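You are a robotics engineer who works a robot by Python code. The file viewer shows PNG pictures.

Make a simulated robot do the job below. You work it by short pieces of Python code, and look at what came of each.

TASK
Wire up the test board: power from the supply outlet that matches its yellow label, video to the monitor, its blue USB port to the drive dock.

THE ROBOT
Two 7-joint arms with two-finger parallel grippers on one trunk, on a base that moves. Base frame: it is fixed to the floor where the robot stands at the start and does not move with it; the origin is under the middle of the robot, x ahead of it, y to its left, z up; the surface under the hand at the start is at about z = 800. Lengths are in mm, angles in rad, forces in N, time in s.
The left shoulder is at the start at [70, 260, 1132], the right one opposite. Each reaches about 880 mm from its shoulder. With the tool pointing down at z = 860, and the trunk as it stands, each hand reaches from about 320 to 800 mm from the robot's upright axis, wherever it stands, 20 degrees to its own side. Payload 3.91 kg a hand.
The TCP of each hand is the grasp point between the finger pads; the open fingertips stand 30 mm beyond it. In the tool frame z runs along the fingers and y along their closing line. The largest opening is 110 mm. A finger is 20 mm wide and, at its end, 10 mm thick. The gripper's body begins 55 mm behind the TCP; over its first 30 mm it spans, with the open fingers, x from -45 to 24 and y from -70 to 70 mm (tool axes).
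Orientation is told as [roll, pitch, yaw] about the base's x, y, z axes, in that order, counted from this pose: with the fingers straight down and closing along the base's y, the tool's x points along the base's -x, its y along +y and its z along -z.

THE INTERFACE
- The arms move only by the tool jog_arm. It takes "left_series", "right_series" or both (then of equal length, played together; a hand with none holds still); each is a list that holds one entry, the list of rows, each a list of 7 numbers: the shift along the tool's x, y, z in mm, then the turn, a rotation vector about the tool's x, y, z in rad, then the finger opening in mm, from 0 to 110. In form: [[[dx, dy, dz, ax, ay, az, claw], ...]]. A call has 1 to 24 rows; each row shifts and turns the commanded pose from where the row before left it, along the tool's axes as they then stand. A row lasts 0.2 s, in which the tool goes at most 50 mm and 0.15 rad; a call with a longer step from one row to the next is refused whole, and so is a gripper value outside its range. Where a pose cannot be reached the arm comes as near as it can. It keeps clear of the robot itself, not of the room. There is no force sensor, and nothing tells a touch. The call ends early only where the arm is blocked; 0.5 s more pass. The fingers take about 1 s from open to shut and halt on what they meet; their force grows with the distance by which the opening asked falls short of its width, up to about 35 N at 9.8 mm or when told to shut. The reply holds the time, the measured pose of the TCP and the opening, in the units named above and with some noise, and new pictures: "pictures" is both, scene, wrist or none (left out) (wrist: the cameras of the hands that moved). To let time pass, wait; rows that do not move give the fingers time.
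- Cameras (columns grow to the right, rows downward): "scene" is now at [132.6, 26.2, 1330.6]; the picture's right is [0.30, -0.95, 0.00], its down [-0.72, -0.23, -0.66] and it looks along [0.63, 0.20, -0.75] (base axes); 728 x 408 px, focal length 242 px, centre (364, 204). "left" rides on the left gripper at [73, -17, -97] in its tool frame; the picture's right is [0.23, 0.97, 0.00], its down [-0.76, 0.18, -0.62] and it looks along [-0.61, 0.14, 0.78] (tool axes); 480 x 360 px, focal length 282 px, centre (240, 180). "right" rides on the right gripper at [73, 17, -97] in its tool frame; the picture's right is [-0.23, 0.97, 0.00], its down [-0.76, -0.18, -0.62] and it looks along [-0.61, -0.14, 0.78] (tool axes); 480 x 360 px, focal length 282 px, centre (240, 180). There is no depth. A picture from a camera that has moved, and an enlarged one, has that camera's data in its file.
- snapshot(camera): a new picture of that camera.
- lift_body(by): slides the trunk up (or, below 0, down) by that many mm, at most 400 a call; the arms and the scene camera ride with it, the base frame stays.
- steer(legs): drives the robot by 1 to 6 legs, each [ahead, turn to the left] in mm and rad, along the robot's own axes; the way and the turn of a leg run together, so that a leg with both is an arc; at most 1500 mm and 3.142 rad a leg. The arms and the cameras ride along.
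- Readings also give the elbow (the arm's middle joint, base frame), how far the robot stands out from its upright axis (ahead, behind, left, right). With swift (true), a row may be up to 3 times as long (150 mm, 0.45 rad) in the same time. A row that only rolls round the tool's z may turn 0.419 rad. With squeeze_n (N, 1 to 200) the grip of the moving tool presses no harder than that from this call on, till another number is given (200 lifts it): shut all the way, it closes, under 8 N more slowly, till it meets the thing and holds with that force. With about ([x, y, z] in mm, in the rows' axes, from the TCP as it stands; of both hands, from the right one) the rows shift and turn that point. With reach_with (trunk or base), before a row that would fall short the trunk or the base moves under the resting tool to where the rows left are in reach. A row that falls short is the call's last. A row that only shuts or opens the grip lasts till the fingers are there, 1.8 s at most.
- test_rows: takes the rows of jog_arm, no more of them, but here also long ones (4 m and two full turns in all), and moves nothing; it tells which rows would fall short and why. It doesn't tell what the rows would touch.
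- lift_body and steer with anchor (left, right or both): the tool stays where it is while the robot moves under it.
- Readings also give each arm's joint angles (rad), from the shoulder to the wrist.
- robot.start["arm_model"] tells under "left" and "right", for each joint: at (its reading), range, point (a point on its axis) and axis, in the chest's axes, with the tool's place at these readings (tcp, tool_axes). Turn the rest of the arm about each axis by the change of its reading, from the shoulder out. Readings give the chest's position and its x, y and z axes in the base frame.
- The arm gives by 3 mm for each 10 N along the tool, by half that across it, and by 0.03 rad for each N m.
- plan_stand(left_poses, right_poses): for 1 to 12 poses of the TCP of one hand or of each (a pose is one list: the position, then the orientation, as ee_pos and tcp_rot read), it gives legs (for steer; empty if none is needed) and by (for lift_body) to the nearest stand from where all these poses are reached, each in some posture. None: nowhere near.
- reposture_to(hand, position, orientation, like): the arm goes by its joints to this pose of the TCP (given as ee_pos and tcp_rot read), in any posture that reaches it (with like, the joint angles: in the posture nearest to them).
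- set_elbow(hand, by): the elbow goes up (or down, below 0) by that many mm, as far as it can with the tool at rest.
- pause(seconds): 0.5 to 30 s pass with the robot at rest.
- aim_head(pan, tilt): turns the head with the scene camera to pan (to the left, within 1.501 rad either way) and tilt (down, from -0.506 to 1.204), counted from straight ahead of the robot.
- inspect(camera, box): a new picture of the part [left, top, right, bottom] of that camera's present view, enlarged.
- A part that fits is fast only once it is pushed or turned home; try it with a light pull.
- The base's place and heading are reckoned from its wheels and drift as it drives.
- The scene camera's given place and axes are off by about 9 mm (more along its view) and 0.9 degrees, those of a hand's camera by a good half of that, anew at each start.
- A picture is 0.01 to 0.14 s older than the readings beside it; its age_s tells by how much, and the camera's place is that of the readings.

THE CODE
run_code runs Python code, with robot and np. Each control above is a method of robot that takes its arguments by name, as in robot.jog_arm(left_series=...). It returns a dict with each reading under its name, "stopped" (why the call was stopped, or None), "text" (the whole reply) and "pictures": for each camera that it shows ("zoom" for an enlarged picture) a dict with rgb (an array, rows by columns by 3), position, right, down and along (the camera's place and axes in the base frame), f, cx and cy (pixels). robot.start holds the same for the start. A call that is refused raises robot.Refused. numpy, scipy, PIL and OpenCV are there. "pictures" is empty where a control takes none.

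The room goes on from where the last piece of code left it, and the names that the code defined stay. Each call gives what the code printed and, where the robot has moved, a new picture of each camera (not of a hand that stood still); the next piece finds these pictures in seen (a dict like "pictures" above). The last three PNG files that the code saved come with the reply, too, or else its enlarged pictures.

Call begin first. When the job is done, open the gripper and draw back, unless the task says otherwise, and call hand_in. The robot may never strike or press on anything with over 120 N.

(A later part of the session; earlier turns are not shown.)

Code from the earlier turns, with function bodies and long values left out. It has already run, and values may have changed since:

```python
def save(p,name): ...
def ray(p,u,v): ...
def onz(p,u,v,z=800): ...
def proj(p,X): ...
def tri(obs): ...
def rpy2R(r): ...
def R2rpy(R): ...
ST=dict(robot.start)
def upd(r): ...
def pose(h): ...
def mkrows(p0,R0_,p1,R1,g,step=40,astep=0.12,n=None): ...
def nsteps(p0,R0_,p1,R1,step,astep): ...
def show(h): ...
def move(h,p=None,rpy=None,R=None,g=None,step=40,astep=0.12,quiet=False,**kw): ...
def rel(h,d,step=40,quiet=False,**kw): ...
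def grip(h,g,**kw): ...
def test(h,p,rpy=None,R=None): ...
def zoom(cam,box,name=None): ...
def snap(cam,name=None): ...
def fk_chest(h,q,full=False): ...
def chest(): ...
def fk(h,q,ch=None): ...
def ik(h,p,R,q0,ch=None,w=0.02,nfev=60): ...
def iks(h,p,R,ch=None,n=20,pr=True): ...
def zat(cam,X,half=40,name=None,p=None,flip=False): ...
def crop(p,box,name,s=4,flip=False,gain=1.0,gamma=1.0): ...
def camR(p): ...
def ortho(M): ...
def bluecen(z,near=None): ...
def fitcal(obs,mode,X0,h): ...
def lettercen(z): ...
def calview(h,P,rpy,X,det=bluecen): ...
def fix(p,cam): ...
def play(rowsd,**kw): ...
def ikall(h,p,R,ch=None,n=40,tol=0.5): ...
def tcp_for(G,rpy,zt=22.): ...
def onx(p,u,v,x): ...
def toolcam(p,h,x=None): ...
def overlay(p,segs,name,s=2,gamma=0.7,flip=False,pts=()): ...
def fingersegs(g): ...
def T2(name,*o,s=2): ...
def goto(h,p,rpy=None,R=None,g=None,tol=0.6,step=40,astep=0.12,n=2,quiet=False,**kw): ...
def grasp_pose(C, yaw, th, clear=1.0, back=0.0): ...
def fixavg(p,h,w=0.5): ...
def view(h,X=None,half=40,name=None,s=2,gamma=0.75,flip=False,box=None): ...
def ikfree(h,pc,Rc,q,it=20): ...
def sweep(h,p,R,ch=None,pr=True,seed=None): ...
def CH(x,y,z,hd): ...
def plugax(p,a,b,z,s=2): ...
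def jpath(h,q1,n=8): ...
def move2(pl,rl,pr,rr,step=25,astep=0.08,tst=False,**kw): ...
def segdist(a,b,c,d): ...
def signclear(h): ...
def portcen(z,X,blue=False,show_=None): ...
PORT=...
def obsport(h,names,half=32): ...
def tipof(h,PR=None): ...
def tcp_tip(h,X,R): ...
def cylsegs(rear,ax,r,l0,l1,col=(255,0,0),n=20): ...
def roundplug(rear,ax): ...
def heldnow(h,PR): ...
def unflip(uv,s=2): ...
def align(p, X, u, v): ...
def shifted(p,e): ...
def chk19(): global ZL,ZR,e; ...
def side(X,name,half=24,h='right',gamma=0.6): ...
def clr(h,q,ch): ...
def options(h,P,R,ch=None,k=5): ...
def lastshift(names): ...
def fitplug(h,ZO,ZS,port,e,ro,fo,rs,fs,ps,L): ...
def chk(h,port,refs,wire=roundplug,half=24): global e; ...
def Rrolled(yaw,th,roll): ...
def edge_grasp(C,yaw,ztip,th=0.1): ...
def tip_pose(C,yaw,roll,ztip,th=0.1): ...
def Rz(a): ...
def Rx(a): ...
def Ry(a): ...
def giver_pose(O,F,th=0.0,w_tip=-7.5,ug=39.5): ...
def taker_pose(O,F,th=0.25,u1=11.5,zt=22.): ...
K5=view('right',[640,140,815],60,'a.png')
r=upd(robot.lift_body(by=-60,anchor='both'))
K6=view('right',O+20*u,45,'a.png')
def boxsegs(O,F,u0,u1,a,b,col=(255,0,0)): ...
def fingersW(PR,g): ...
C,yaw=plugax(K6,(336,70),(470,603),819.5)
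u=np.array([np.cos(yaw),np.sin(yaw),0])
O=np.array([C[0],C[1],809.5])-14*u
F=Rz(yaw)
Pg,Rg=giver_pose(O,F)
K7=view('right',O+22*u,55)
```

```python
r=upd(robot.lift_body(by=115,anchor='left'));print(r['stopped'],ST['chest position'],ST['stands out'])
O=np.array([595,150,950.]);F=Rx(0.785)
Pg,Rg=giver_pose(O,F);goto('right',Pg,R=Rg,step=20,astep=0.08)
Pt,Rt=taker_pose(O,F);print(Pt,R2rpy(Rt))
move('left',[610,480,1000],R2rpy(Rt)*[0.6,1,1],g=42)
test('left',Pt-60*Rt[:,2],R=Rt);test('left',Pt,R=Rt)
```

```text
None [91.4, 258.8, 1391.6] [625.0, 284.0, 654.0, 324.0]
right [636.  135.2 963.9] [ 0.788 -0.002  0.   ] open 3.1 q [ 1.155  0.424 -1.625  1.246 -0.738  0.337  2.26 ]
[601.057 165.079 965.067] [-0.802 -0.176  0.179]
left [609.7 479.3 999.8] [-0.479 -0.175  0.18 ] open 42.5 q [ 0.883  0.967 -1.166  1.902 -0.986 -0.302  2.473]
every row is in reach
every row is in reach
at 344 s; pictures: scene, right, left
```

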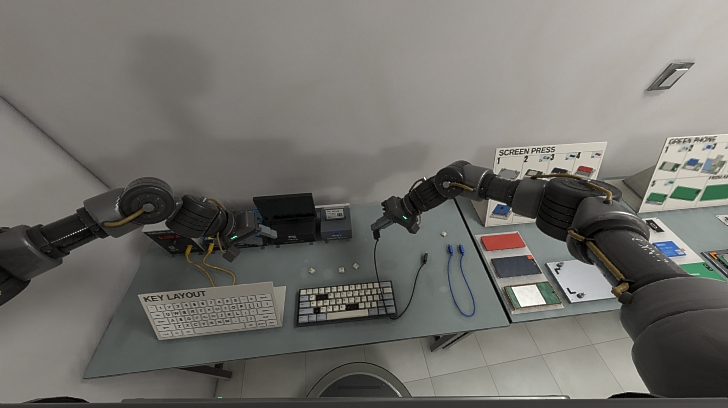

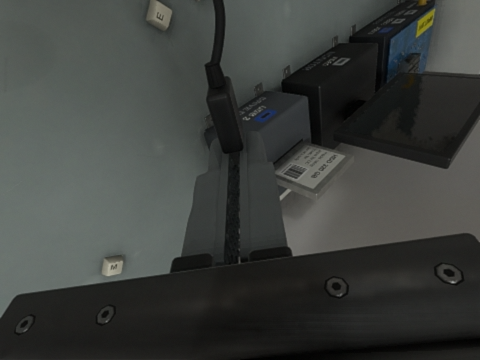

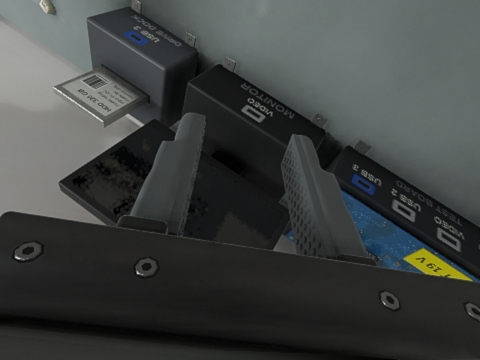

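```python
move('left',Pt-70*Rt[:,2],R=Rt,step=25,astep=0.08)
goto('left',Pt-35*Rt[:,2],R=Rt,step=12)
def flatwire(O,F,W=10.5,w=7,L=36.5,edge=True):
    return (boxsegs(O,F,0,28,5,W)+boxsegs(O,F,28,L,2.25,w,(255,0,255))) if edge else (boxsegs(O,F,0,28,W,5)+boxsegs(O,F,28,L,w,2.25,(255,0,255)))
HL=view('left',O+F@[18,0,0],60);overlay(HL,flatwire(O,F),'a.png')
HR=view('right',O+F@[14,12,0],80);overlay(HR,flatwire(O,F)+fingersW(HL['tcp'],42),'b.png')
z=zoom('scene',[320,200,480,335],'c.png')
```

```text
left [ 581.4  214.9 1014.8] [-0.804 -0.18   0.174] open 42.5 q [ 0.813  0.482 -1.19   1.852 -0.761 -0.534  2.496]
left [592.3 188.6 990. ] [-0.803 -0.179  0.176] open 42.5 q [ 0.808  0.408 -1.227  1.73  -0.693 -0.517  2.419]
at 349 s; pictures: scene, left, a.png, b.png, c.png
```

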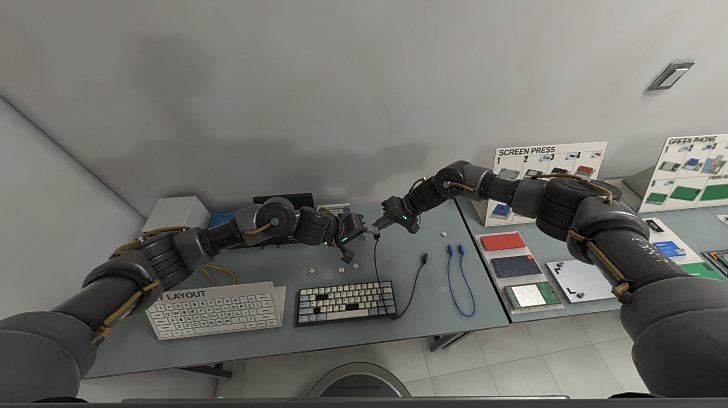

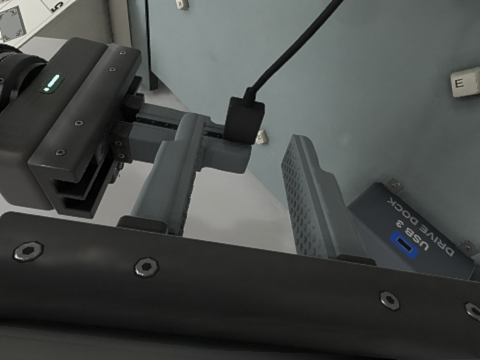

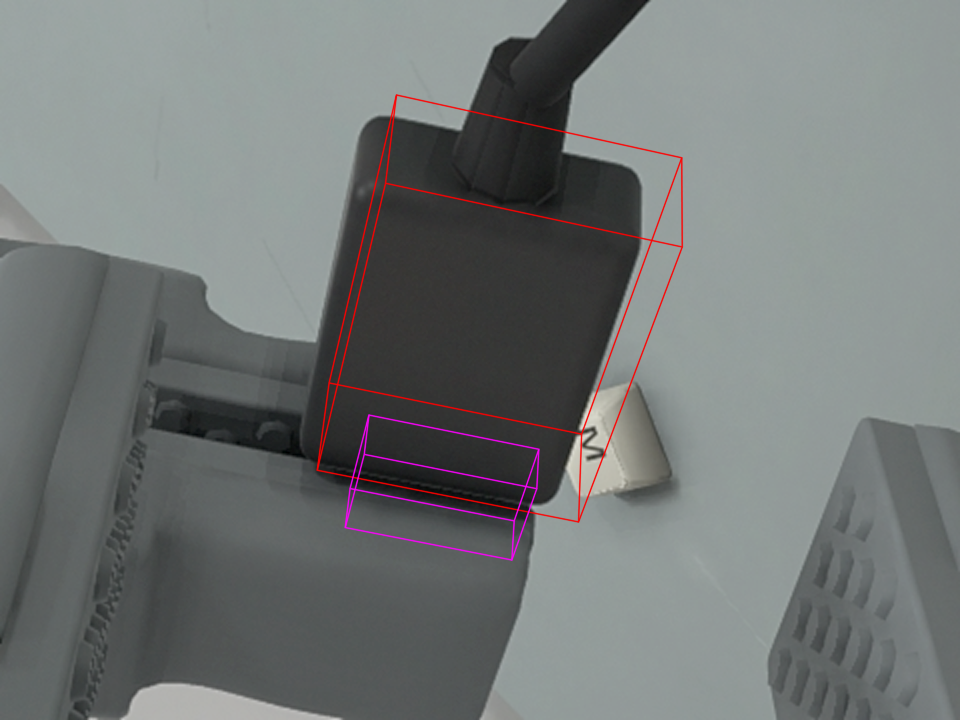

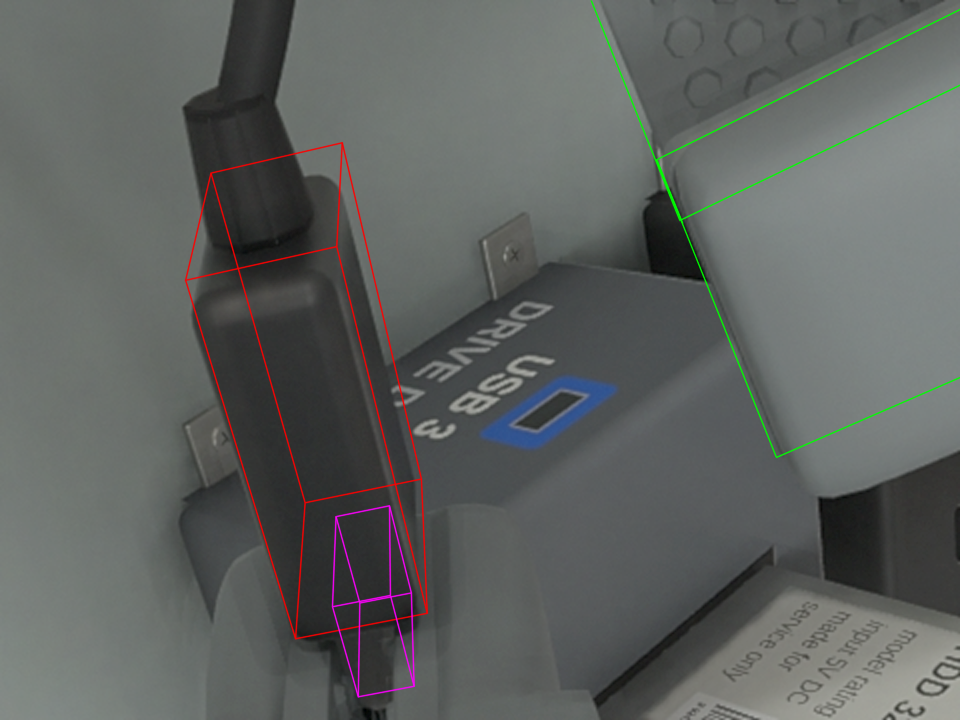

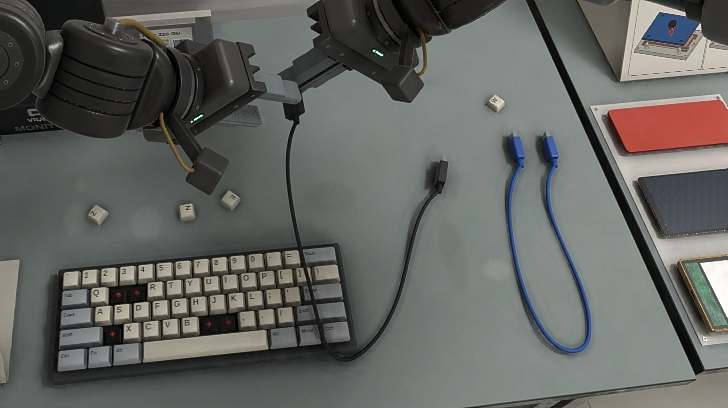

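```python
O2=O+F@[0.7,0,2.0];Pt,Rt=taker_pose(O2,F)
goto('left',Pt,R=Rt,step=7,g=34)
HL=view('left',O2+F@[14,0,0],70);overlay(HL,flatwire(O2,F)+fingersW(HL['tcp'],34),'a.png')
HR=view('right',O2+F@[14,5,5],80);overlay(HR,[],'b.png')
```

```text
left [602.8 162.6 966.6] [-0.808 -0.173  0.177] open 34.3 q [ 0.792  0.33  -1.239  1.592 -0.639 -0.487  2.344]
at 352 s; pictures: scene, left, a.png, b.png
```

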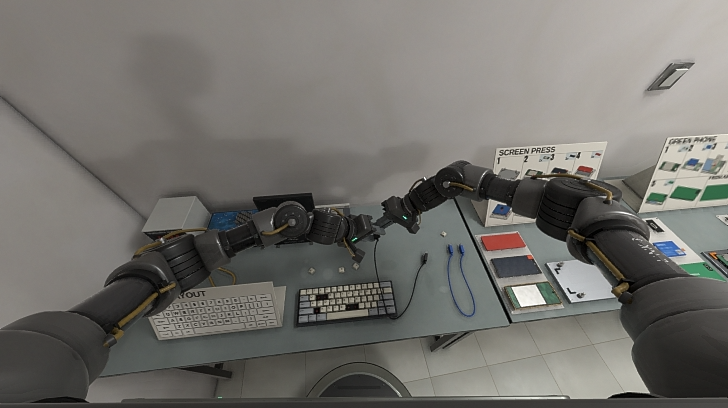

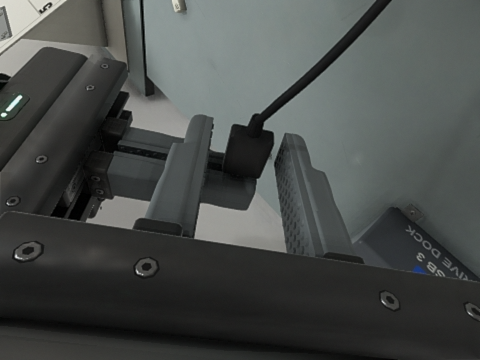

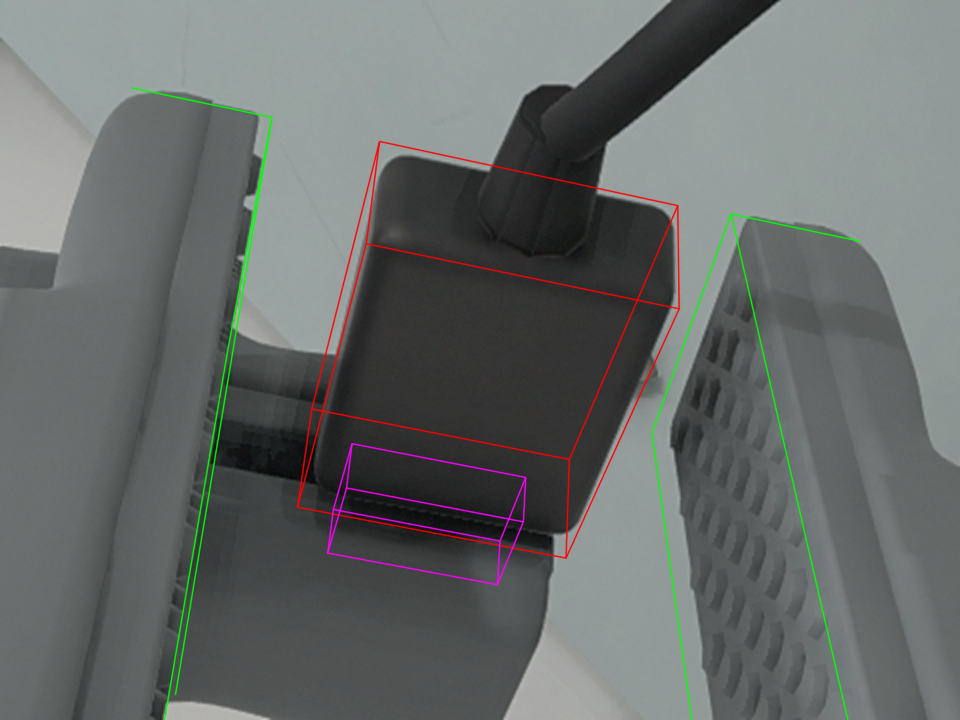

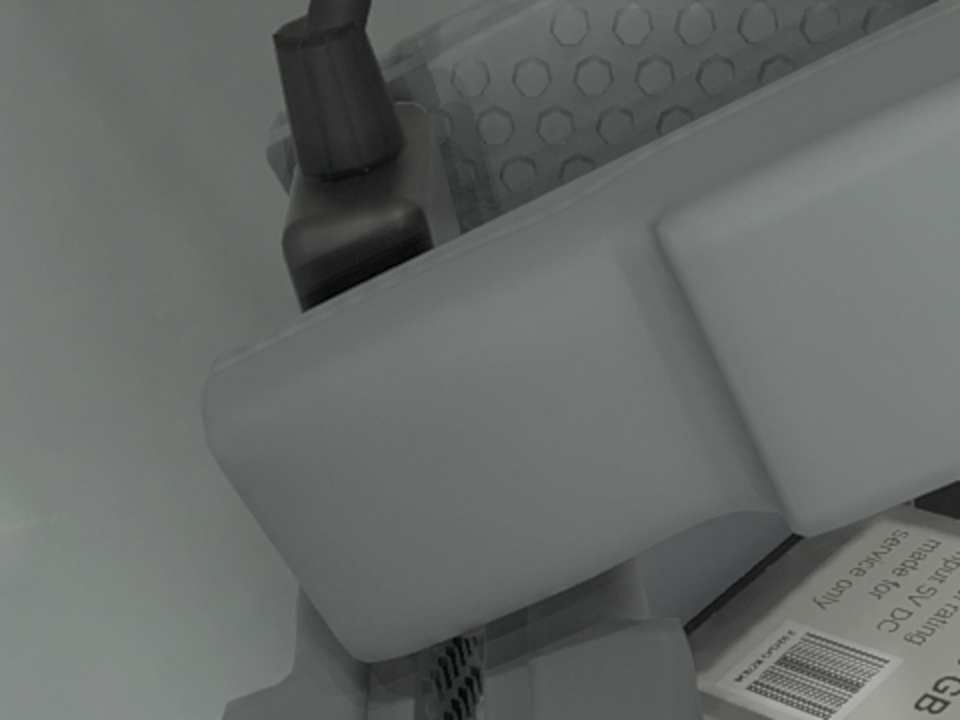

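```python
grip('left',0)
HL1=view('left',box=[180,90,320,195],name='a.png')
grip('right',16)
rel('right',F@[4,0,25],step=8)
HL2=view('left',box=[180,90,320,195],name='b.png')
rel('right',F@[0,0,45],step=15)
HR2=view('right',O2+F@[20,0,0],60,'c.png')
```

```text
left [603.2 164.7 965.3] [-0.804 -0.171  0.177] open 19.7 q [ 0.792  0.33  -1.239  1.593 -0.641 -0.489  2.346]
right [635.5 134.8 963.6] [ 0.782 -0.001  0.001] open 16.4 q [ 1.159  0.421 -1.627  1.243 -0.742  0.337  2.262]
right [639.3 116.6 980.4] [ 0.783 -0.002 -0.001] open 16.4 q [ 1.185  0.463 -1.613  1.272 -0.771  0.356  2.264]
right [ 639.    83.9 1013.3] [ 0.782 -0.002 -0.001] open 16.4 q [ 1.234  0.543 -1.588  1.339 -0.826  0.384  2.271]
at 356 s; pictures: scene, right, left, a.png, b.png, c.png
```

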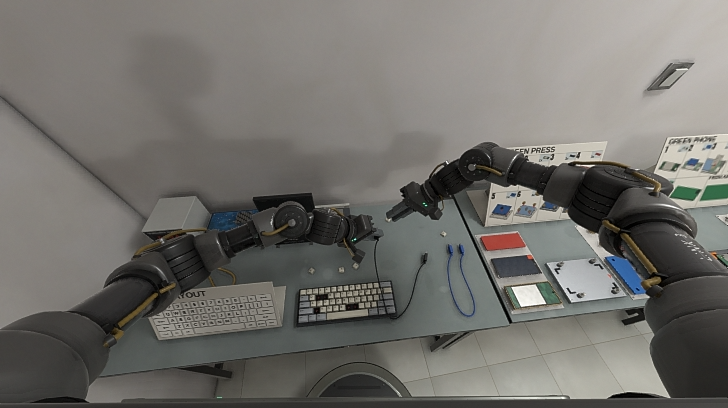

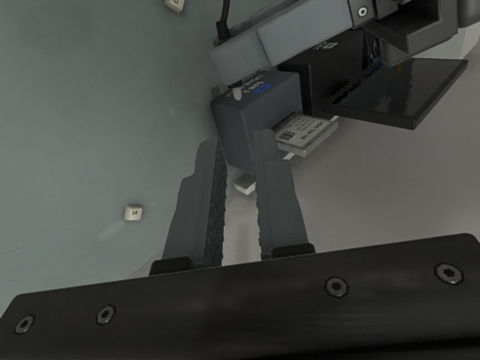

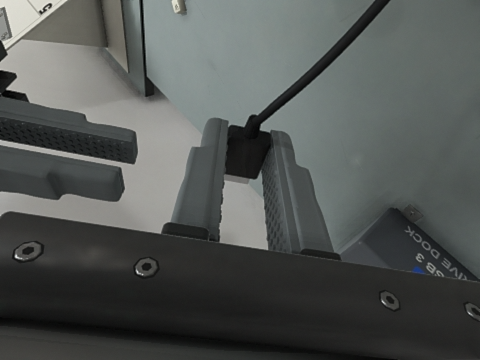

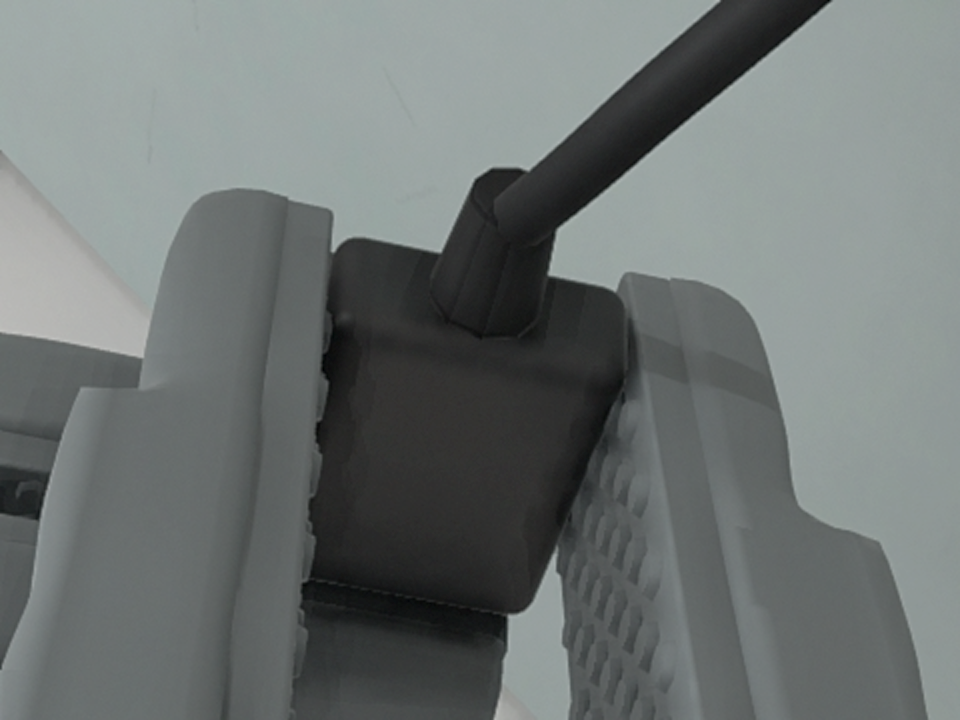

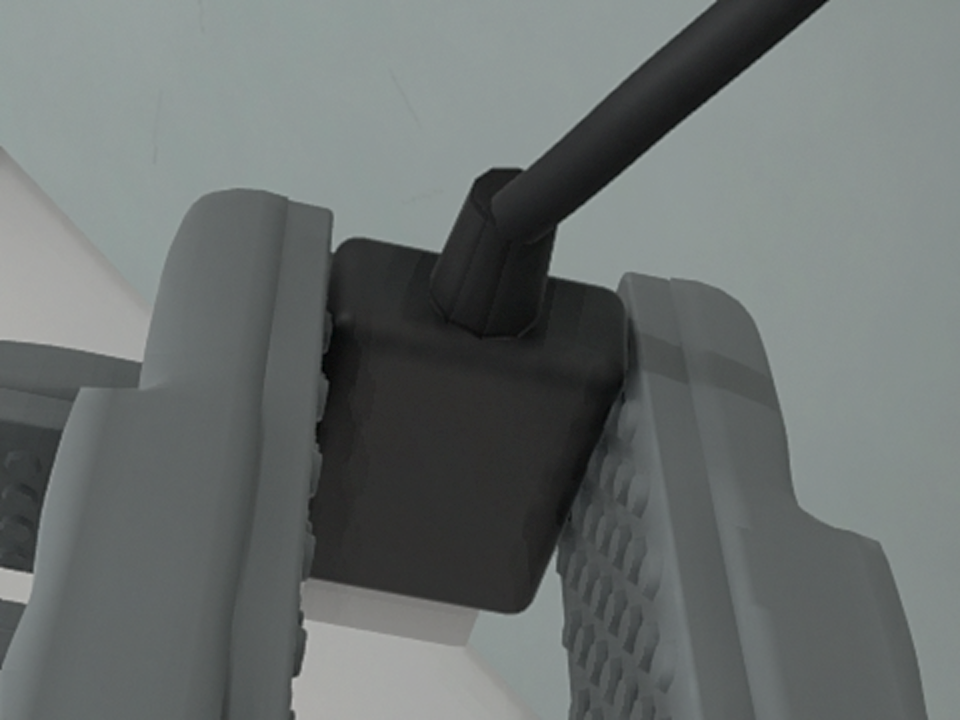

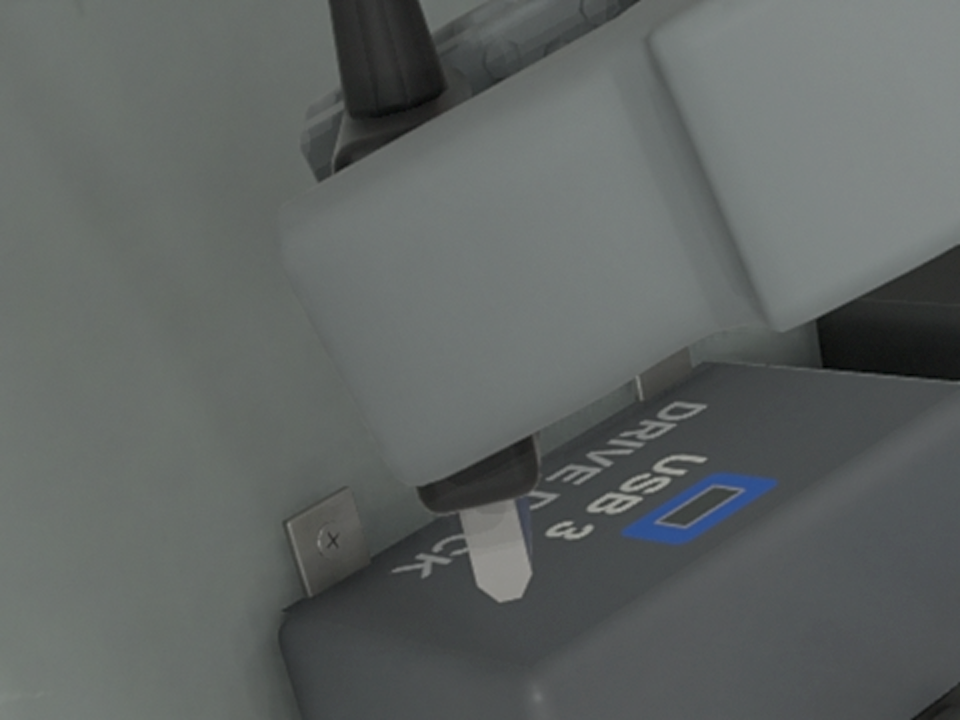

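```python
HELD={'left':dict(rear=Rt.T@(O2-Pt),ax=Rt.T@F[:,0],L=36.5)};print(HELD)
move('right',[620,-20,930],[0.2,0,-0.2],g=20,step=25)
move('right',[600,-32,880],[0,0,-0.35],step=25)
K5=view('right',[585,-27,815],60,'a.png')
```

```text
{'left': {'rear': array([11.142,  0.   , 19.155]), 'ax': array([-0.969,  0.   ,  0.247]), 'L': 36.5}}
right [622.5 -18.1 930.6] [ 0.202  0.001 -0.197] open 20.5 q [ 1.278  0.51  -1.792  1.325 -0.997 -0.033  2.459]
right [598.2 -32.  880.6] [-0.005  0.    -0.348] open 20.5 q [ 1.206  0.421 -1.833  1.243 -1.082 -0.187  2.635]
at 358 s; pictures: scene, right, a.png
```

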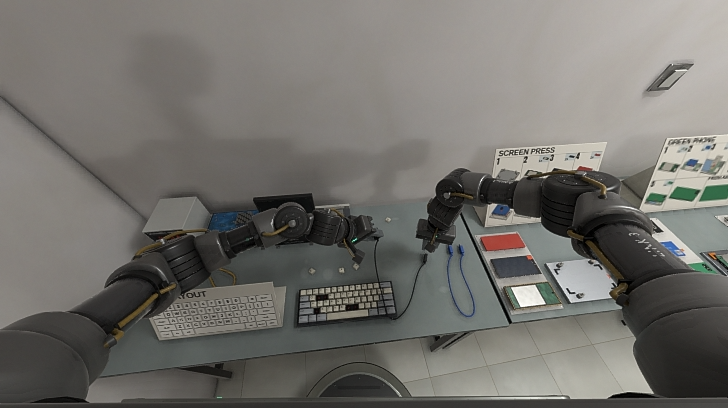

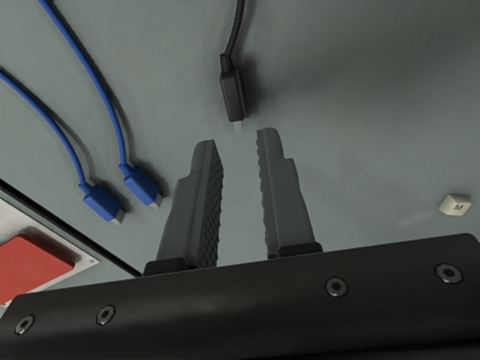

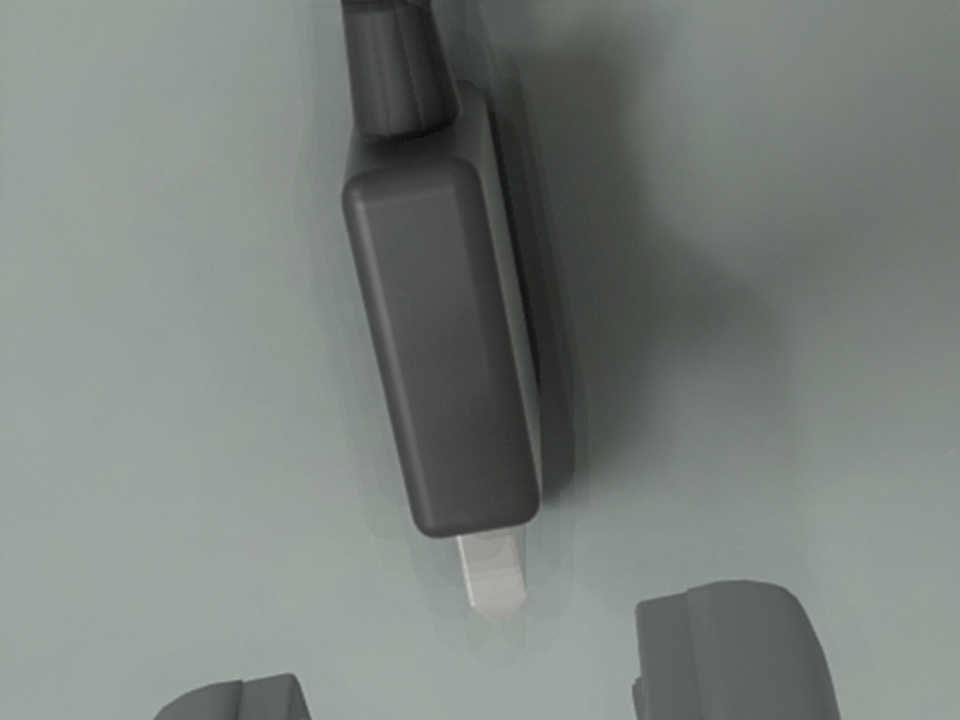

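```python
C,yaw=plugax(K5,(411,172),(481,531),819.5)
u=np.array([np.cos(yaw),np.sin(yaw),0]);O=np.array([C[0],C[1],809.5])-14*u;F=Rz(yaw)
Pg,Rg=giver_pose(O,F,ug=39.8)
goto('right',Pg+[0,0,22],R=Rg,step=12)
goto('right',Pg,R=Rg,step=8)
K7=view('right',O+22*u,60)
overlay(K7,flatwire(O,F)+fingersW(K7['tcp'],20.5),'a.png')
```

```text
centre [582.194 -27.553 819.5  ] len 27.2 yaw -0.399
right [605.  -37.4 854.2] [ 0.     0.005 -0.394] open 20.5 q [ 1.159  0.386 -1.831  1.114 -1.035 -0.162  2.59 ]
right [606.2 -37.8 831.4] [ 0.     0.005 -0.402] open 20.5 q [ 1.131  0.351 -1.873  1.03  -0.977 -0.127  2.569]
at 363 s; pictures: scene, right, a.png
```

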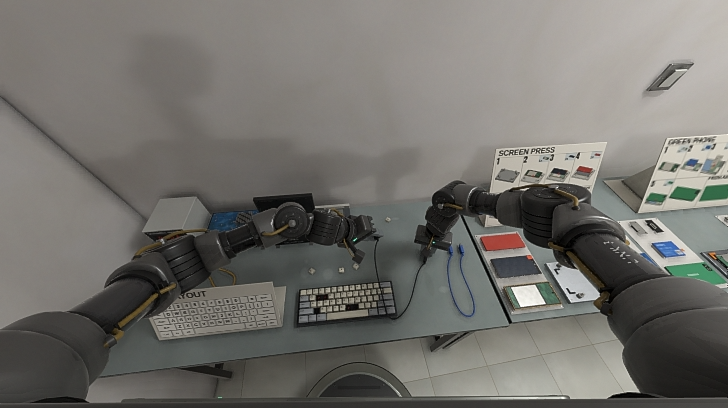

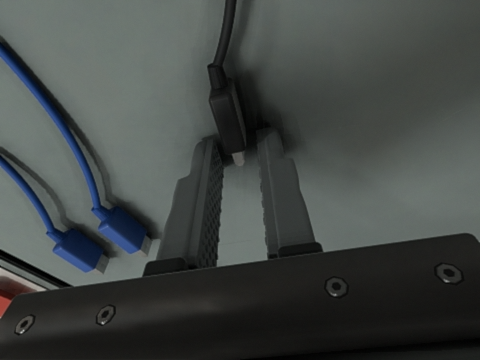

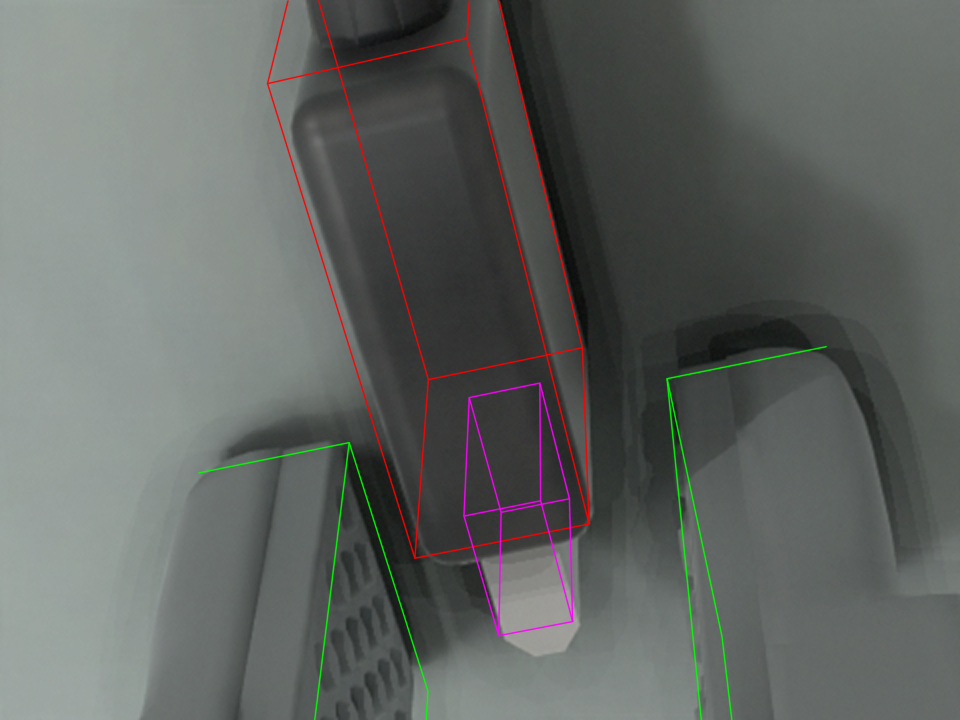

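```python
rel('right',F@[1.2,0.7,0.3],step=2)
grip('right',0)
K8=view('right',box=[170,70,310,175],name='a.png')
rel('right',[10,0,50],step=10)
move('right',[640,-50,950],[0,0,-0.1],step=15)
K9=view('right',box=[170,70,310,175],name='b.png')
z=zoom('scene',[320,200,480,335],'c.png')
```

```text
right [606.5 -39.1 830.4] [ 0.     0.005 -0.402] open 20.5 q [ 1.133  0.349 -1.873  1.025 -0.979 -0.124  2.567]
right [607.  -38.6 830.2] [ 0.001  0.007 -0.403] open 3.4 q [ 1.133  0.347 -1.873  1.021 -0.981 -0.122  2.566]
right [616.8 -37.2 882.4] [ 0.     0.005 -0.402] open 3.4 q [ 1.213  0.394 -1.819  1.148 -1.089 -0.143  2.627]
right [641.  -49.8 949.8] [ 0.     0.    -0.099] open 3.4 q [ 1.372  0.419 -1.871  1.218 -1.152 -0.04   2.381]
at 367 s; pictures: scene, right, a.png, b.png, c.png
```

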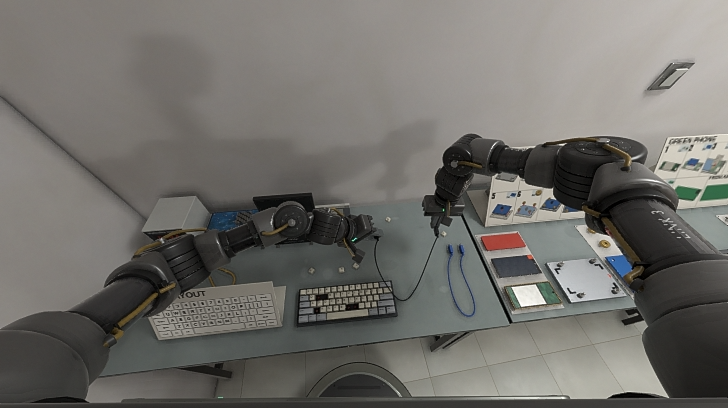

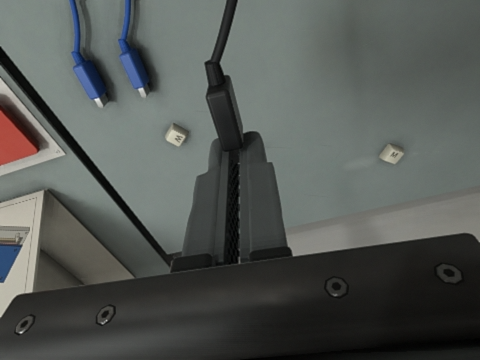

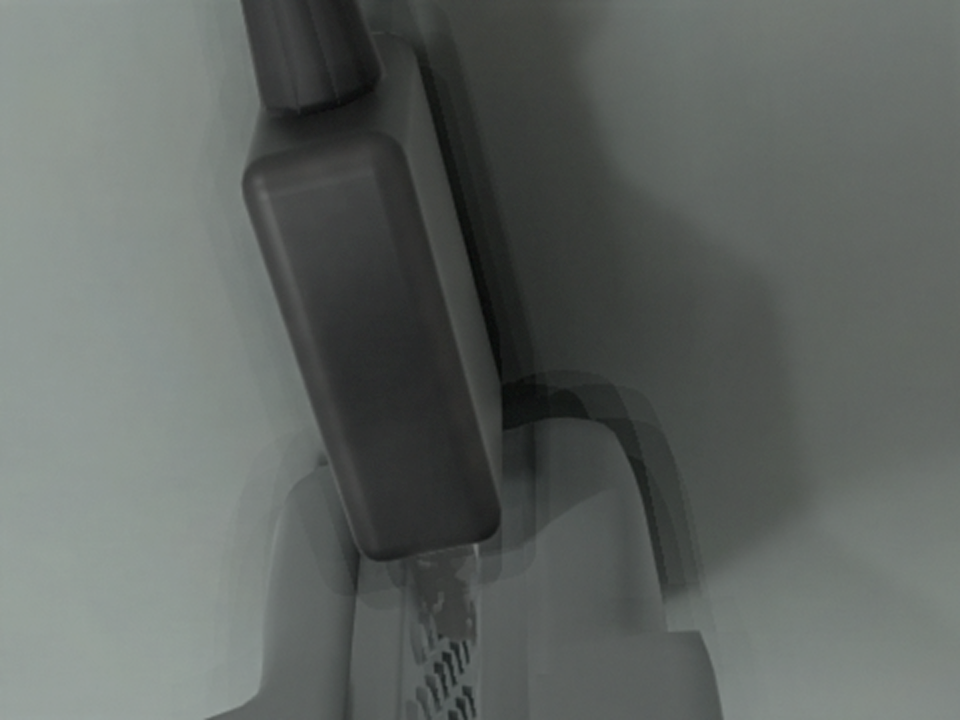

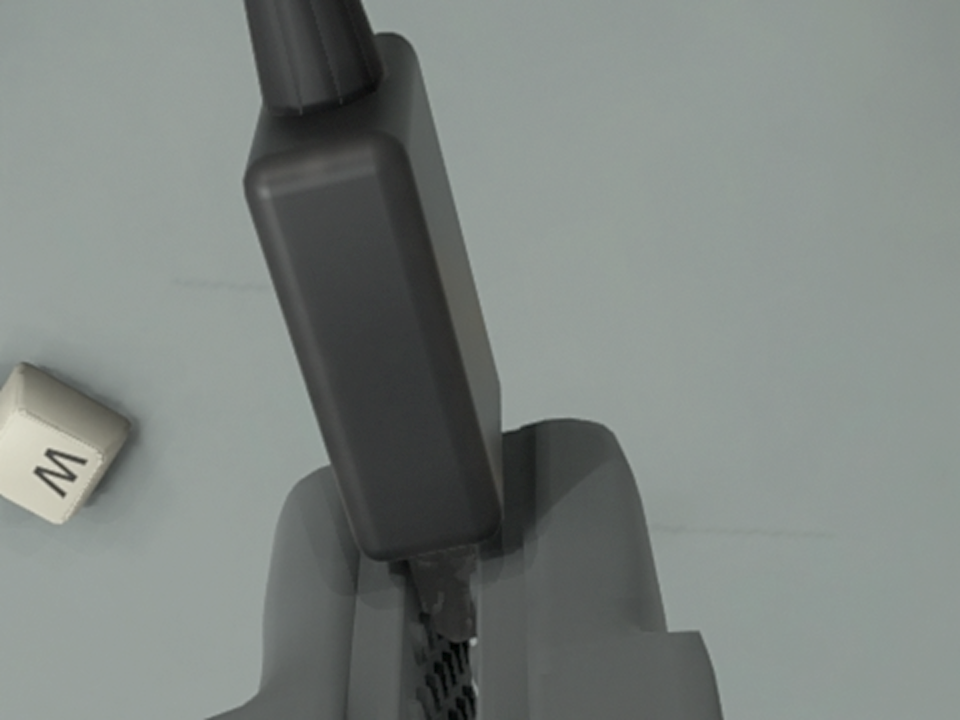

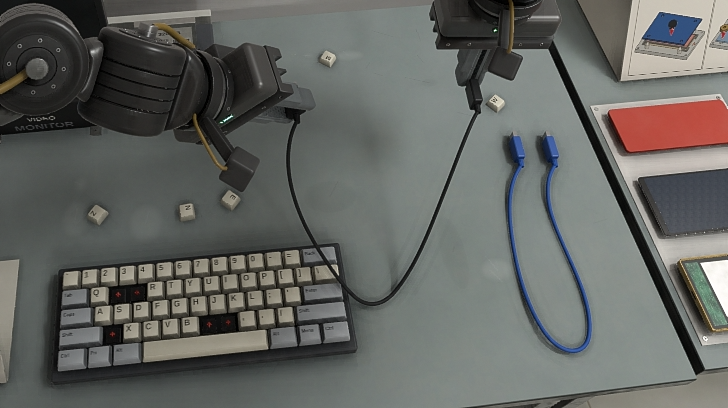

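```python
r=upd(robot.lift_body(by=30))
move2([630,220,1000],[-0.8,-0.17,0.18],[660,-90,1020],[0,0,0.0],step=15)
z=zoom('scene',[300,170,500,340],'a.png')
move2([640,290,1000],[-0.6,-0.2,0.18],[660,-80,1020],[0.1,0,-0.2],step=15)
z=zoom('scene',[280,170,480,340],'b.png')
```

```text
left [ 628.1  220.9 1000.1] [-0.805 -0.172  0.187] open 19.7 q [ 0.805  0.447 -1.203  1.606 -0.667 -0.387  2.332]
right [ 659.7  -87.5 1020.4] [-0.003  0.001  0.001] open 3.4 q [ 1.456  0.456 -1.897  1.171 -1.187  0.045  2.204]
apart 311 out [658.0, 284.0, 475.0, 480.0] elbows [463.6, 618.8, 1186.1] [465.0, -183.9, 1378.5]
left [ 641.6  289.7 1000.6] [-0.595 -0.199  0.175] open 19.7 q [ 0.899  0.534 -1.232  1.662 -0.871 -0.464  2.457]
right [ 660.1  -81.7 1019.9] [ 0.108  0.001 -0.199] open 3.4 q [ 1.415  0.511 -1.805  1.189 -1.159  0.065  2.356]
apart 372 out [656.0, 284.0, 505.0, 497.0] elbows [475.9, 648.3, 1216.8] [453.3, -201.4, 1363.7]
at 371 s; pictures: scene, right, left, a.png, b.png
```

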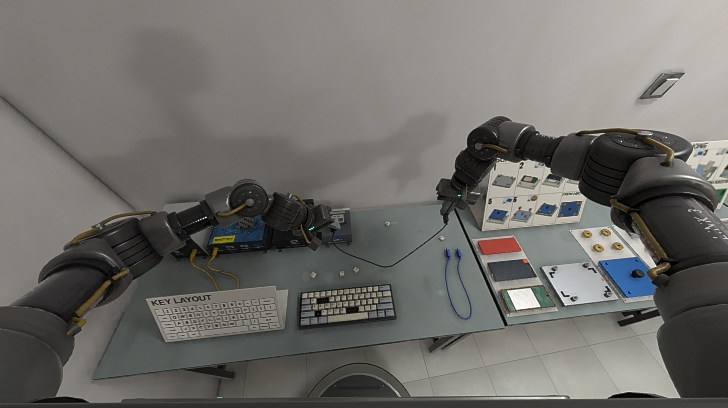

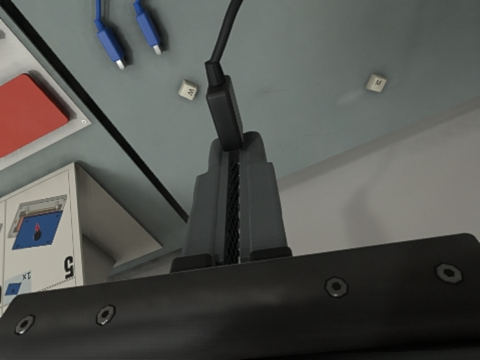

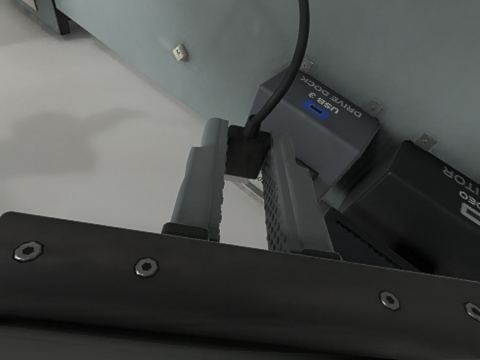

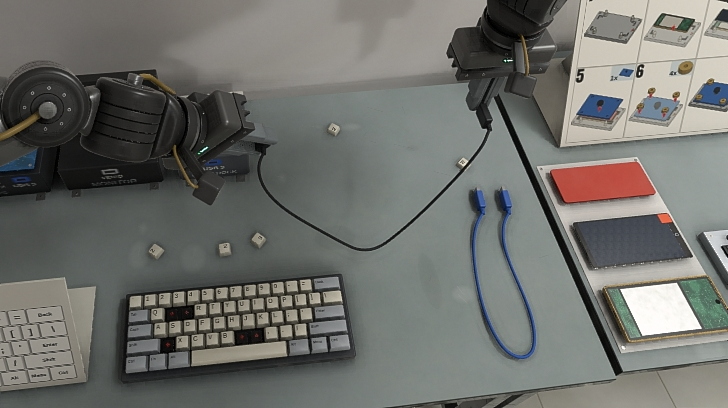

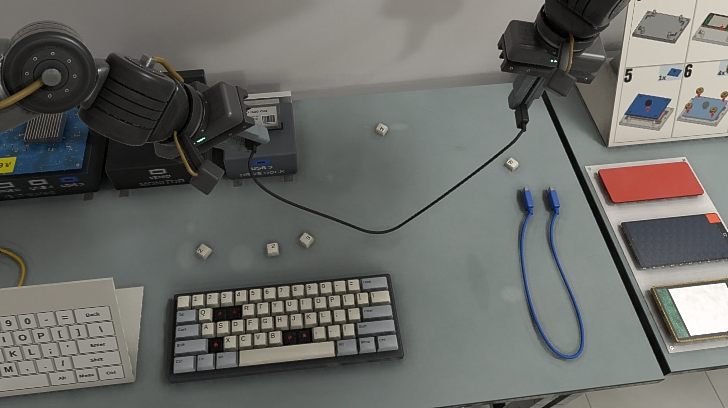

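```python
move2([660,290,995],[-0.5,-0.22,-0.1],[590,-70,1020],[0.1,0,-0.3],step=15)
r=upd(robot.steer(legs=[[0,0.4]]));print(r['stopped'],ST['robot x, y, heading'],ST['stands out']);show('left');show('right')
z=zoom('scene',[260,170,480,340],'a.png')
RL=rpy2R([0,-0.25,0])
move2([640,640,960],RL,[650,290,1020],[0.1,-0.1,0.3],tst=True)
```

```text
left [658.5 290.1 997.2] [-0.502 -0.221 -0.094] open 19.7 q [ 0.998  0.475 -1.285  1.491 -0.97  -0.304  2.232]
right [ 589.6  -69.5 1021.4] [ 0.1   -0.001 -0.295] open 3.4 q [ 1.391  0.658 -1.765  1.585 -1.178 -0.103  2.667]
apart 367 out [596.0, 284.0, 484.0, 544.0] elbows [501.5, 624.4, 1239.0] [417.3, -247.6, 1359.5]
None [87.2, 259.2, 0.3] [596.0, 284.0, 483.0, 545.0]
left [599.7 512.6 995.7] [-0.501 -0.221  0.318] open 19.7 q [ 0.997  0.475 -1.283  1.491 -0.969 -0.305  2.232]
right [ 678.7  156.2 1020.7] [0.099 0.001 0.114] open 3.4 q [ 1.391  0.658 -1.765  1.583 -1.18  -0.101  2.663]
every row is in reach
at 374 s; pictures: scene, right, left, a.png
```

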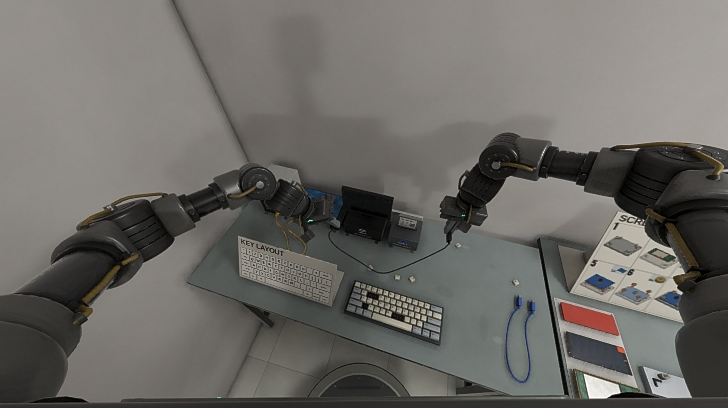

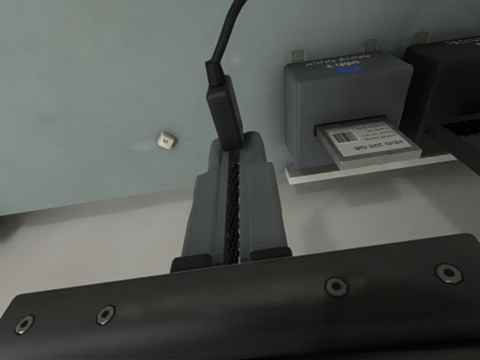

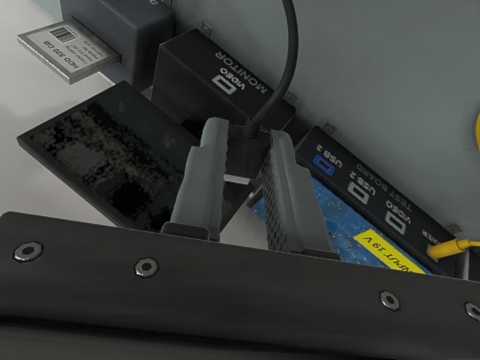

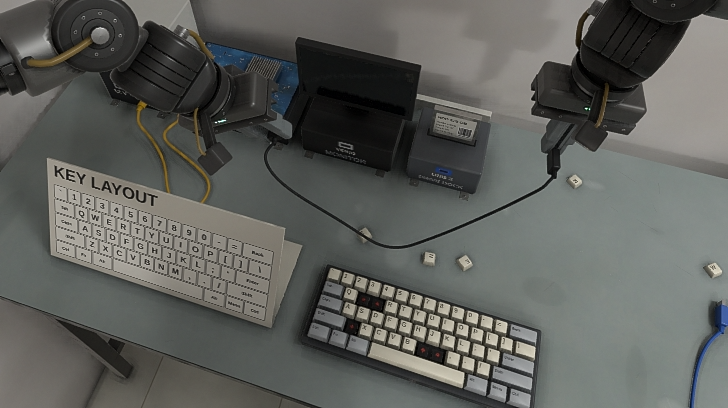

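```python
move2([640,640,965],RL,[650,300,1020],Rrolled(0,0,0.6),step=15)
PO={k:[] for k in PORT}
obsport('left',['usb2','usb3','12','vid'])
move2([642,620,940],RL,[650,310,1010],Rrolled(0,0,1.0),step=15)
obsport('left',['usb2','usb3','12','vid']);signclear('left')
z=zoom('scene',[240,170,440,320],'a.png')
```

```text
left [639.3 641.9 963.6] [ 0.002 -0.249 -0.003] open 19.7 q [ 1.166  0.377 -1.487  1.084 -1.075 -0.374  1.836]
right [ 650.5  300.1 1018.5] [ 0.6   -0.003  0.005] open 3.4 q [ 1.169  0.627 -1.573  1.628 -0.771 -0.113  2.704]
apart 346 out [671.0, 284.0, 444.0, 525.0] elbows [367.7, 735.2, 1282.9] [579.1, -67.1, 1296.7]
usb2 [692.7   611.937 846.22 ] area 232
usb3 [692.6   567.497 846.652] area 263
12 [692.6   840.077 844.784] area 172
vid not found
left [643.3 619.  942.5] [ 0.    -0.249 -0.002] open 19.7 q [ 1.133  0.318 -1.497  1.021 -1.031 -0.387  1.819]
right [ 650.3  311.  1011.8] [0.998 0.003 0.001] open 3.4 q [ 0.963  0.703 -1.501  1.562 -0.38   0.136  2.492]
apart 316 out [668.0, 284.0, 422.0, 554.0] elbows [370.0, 715.2, 1268.2] [544.3, -102.9, 1248.5]
usb2 not found
usb3 [692.6   566.884 848.387] area 253
vid not found
left sign clearance: forearm 154 camera 71
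at 378 s; pictures: scene, right, left, a.png
```

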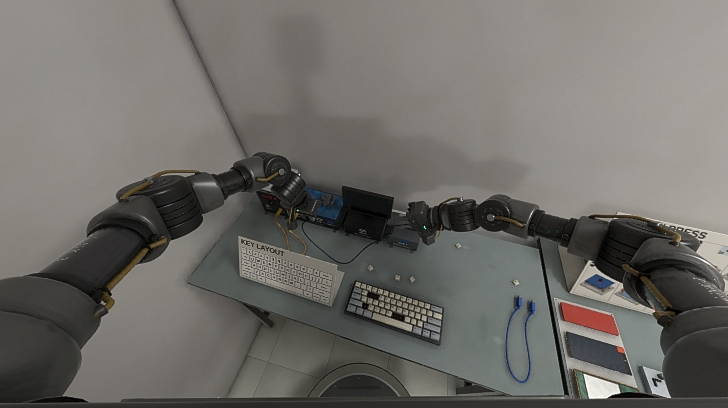

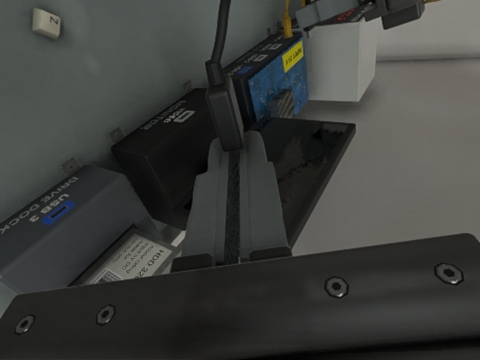

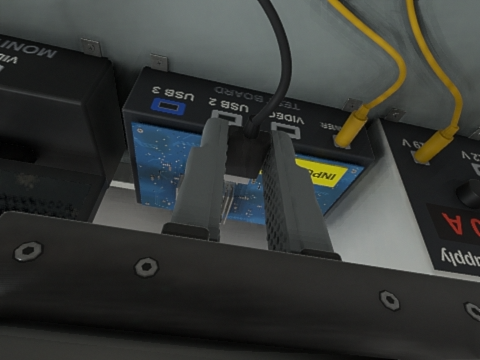

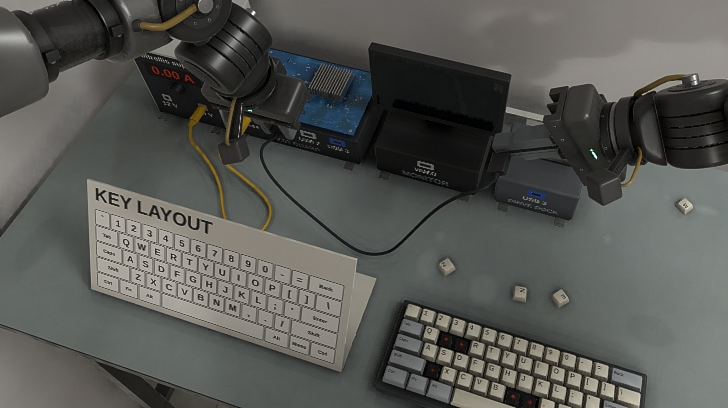

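```python
r=upd(robot.lift_body(by=-70,anchor='both'));print(r['stopped'],ST['chest position'])
move2(tcp_tip('left',PORT['vid']+[-12,-10,35],RL),RL,[640,350,1000],Rrolled(0.2,0,1.0),step=12);signclear('left')
goto('left',tcp_tip('left',PORT['vid']+[-10,0,0],RL),R=RL,step=8);signclear('left')
ZR=view('right',PORT['vid']+[-22,0,0],30,'a.png',gamma=0.6)
ZL=view('left',box=[195,115,305,198],name='b.png')
obsport('left',['usb2','usb3','12'])
z=zoom('scene',[220,160,420,310],'c.png')
```

```text
None [90.4, 260.1, 1354.9]
left [648.5 648.1 903.4] [-0.003 -0.256  0.004] open 19.7 q [ 1.189  0.368 -1.492  1.04  -1.07  -0.342  1.815]
right [638.  348.7 999.3] [0.998 0.001 0.193] open 3.4 q [ 1.098  0.634 -1.492  1.567 -0.548  0.236  2.498]
apart 315 out [683.0, 284.0, 440.0, 532.0] elbows [368.6, 733.1, 1220.6] [570.0, -72.8, 1211.8]
left sign clearance: forearm 123 camera 41
left [652.  658.8 867.7] [-0.001 -0.244  0.003] open 19.7 q [ 1.148  0.323 -1.515  0.887 -0.998 -0.297  1.712]
left sign clearance: forearm 100 camera 29
usb2 [692.7   611.7   845.788] area 297
usb3 [692.6   567.716 846.042] area 384
at 384 s; pictures: scene, right, left, a.png, b.png, c.png
```

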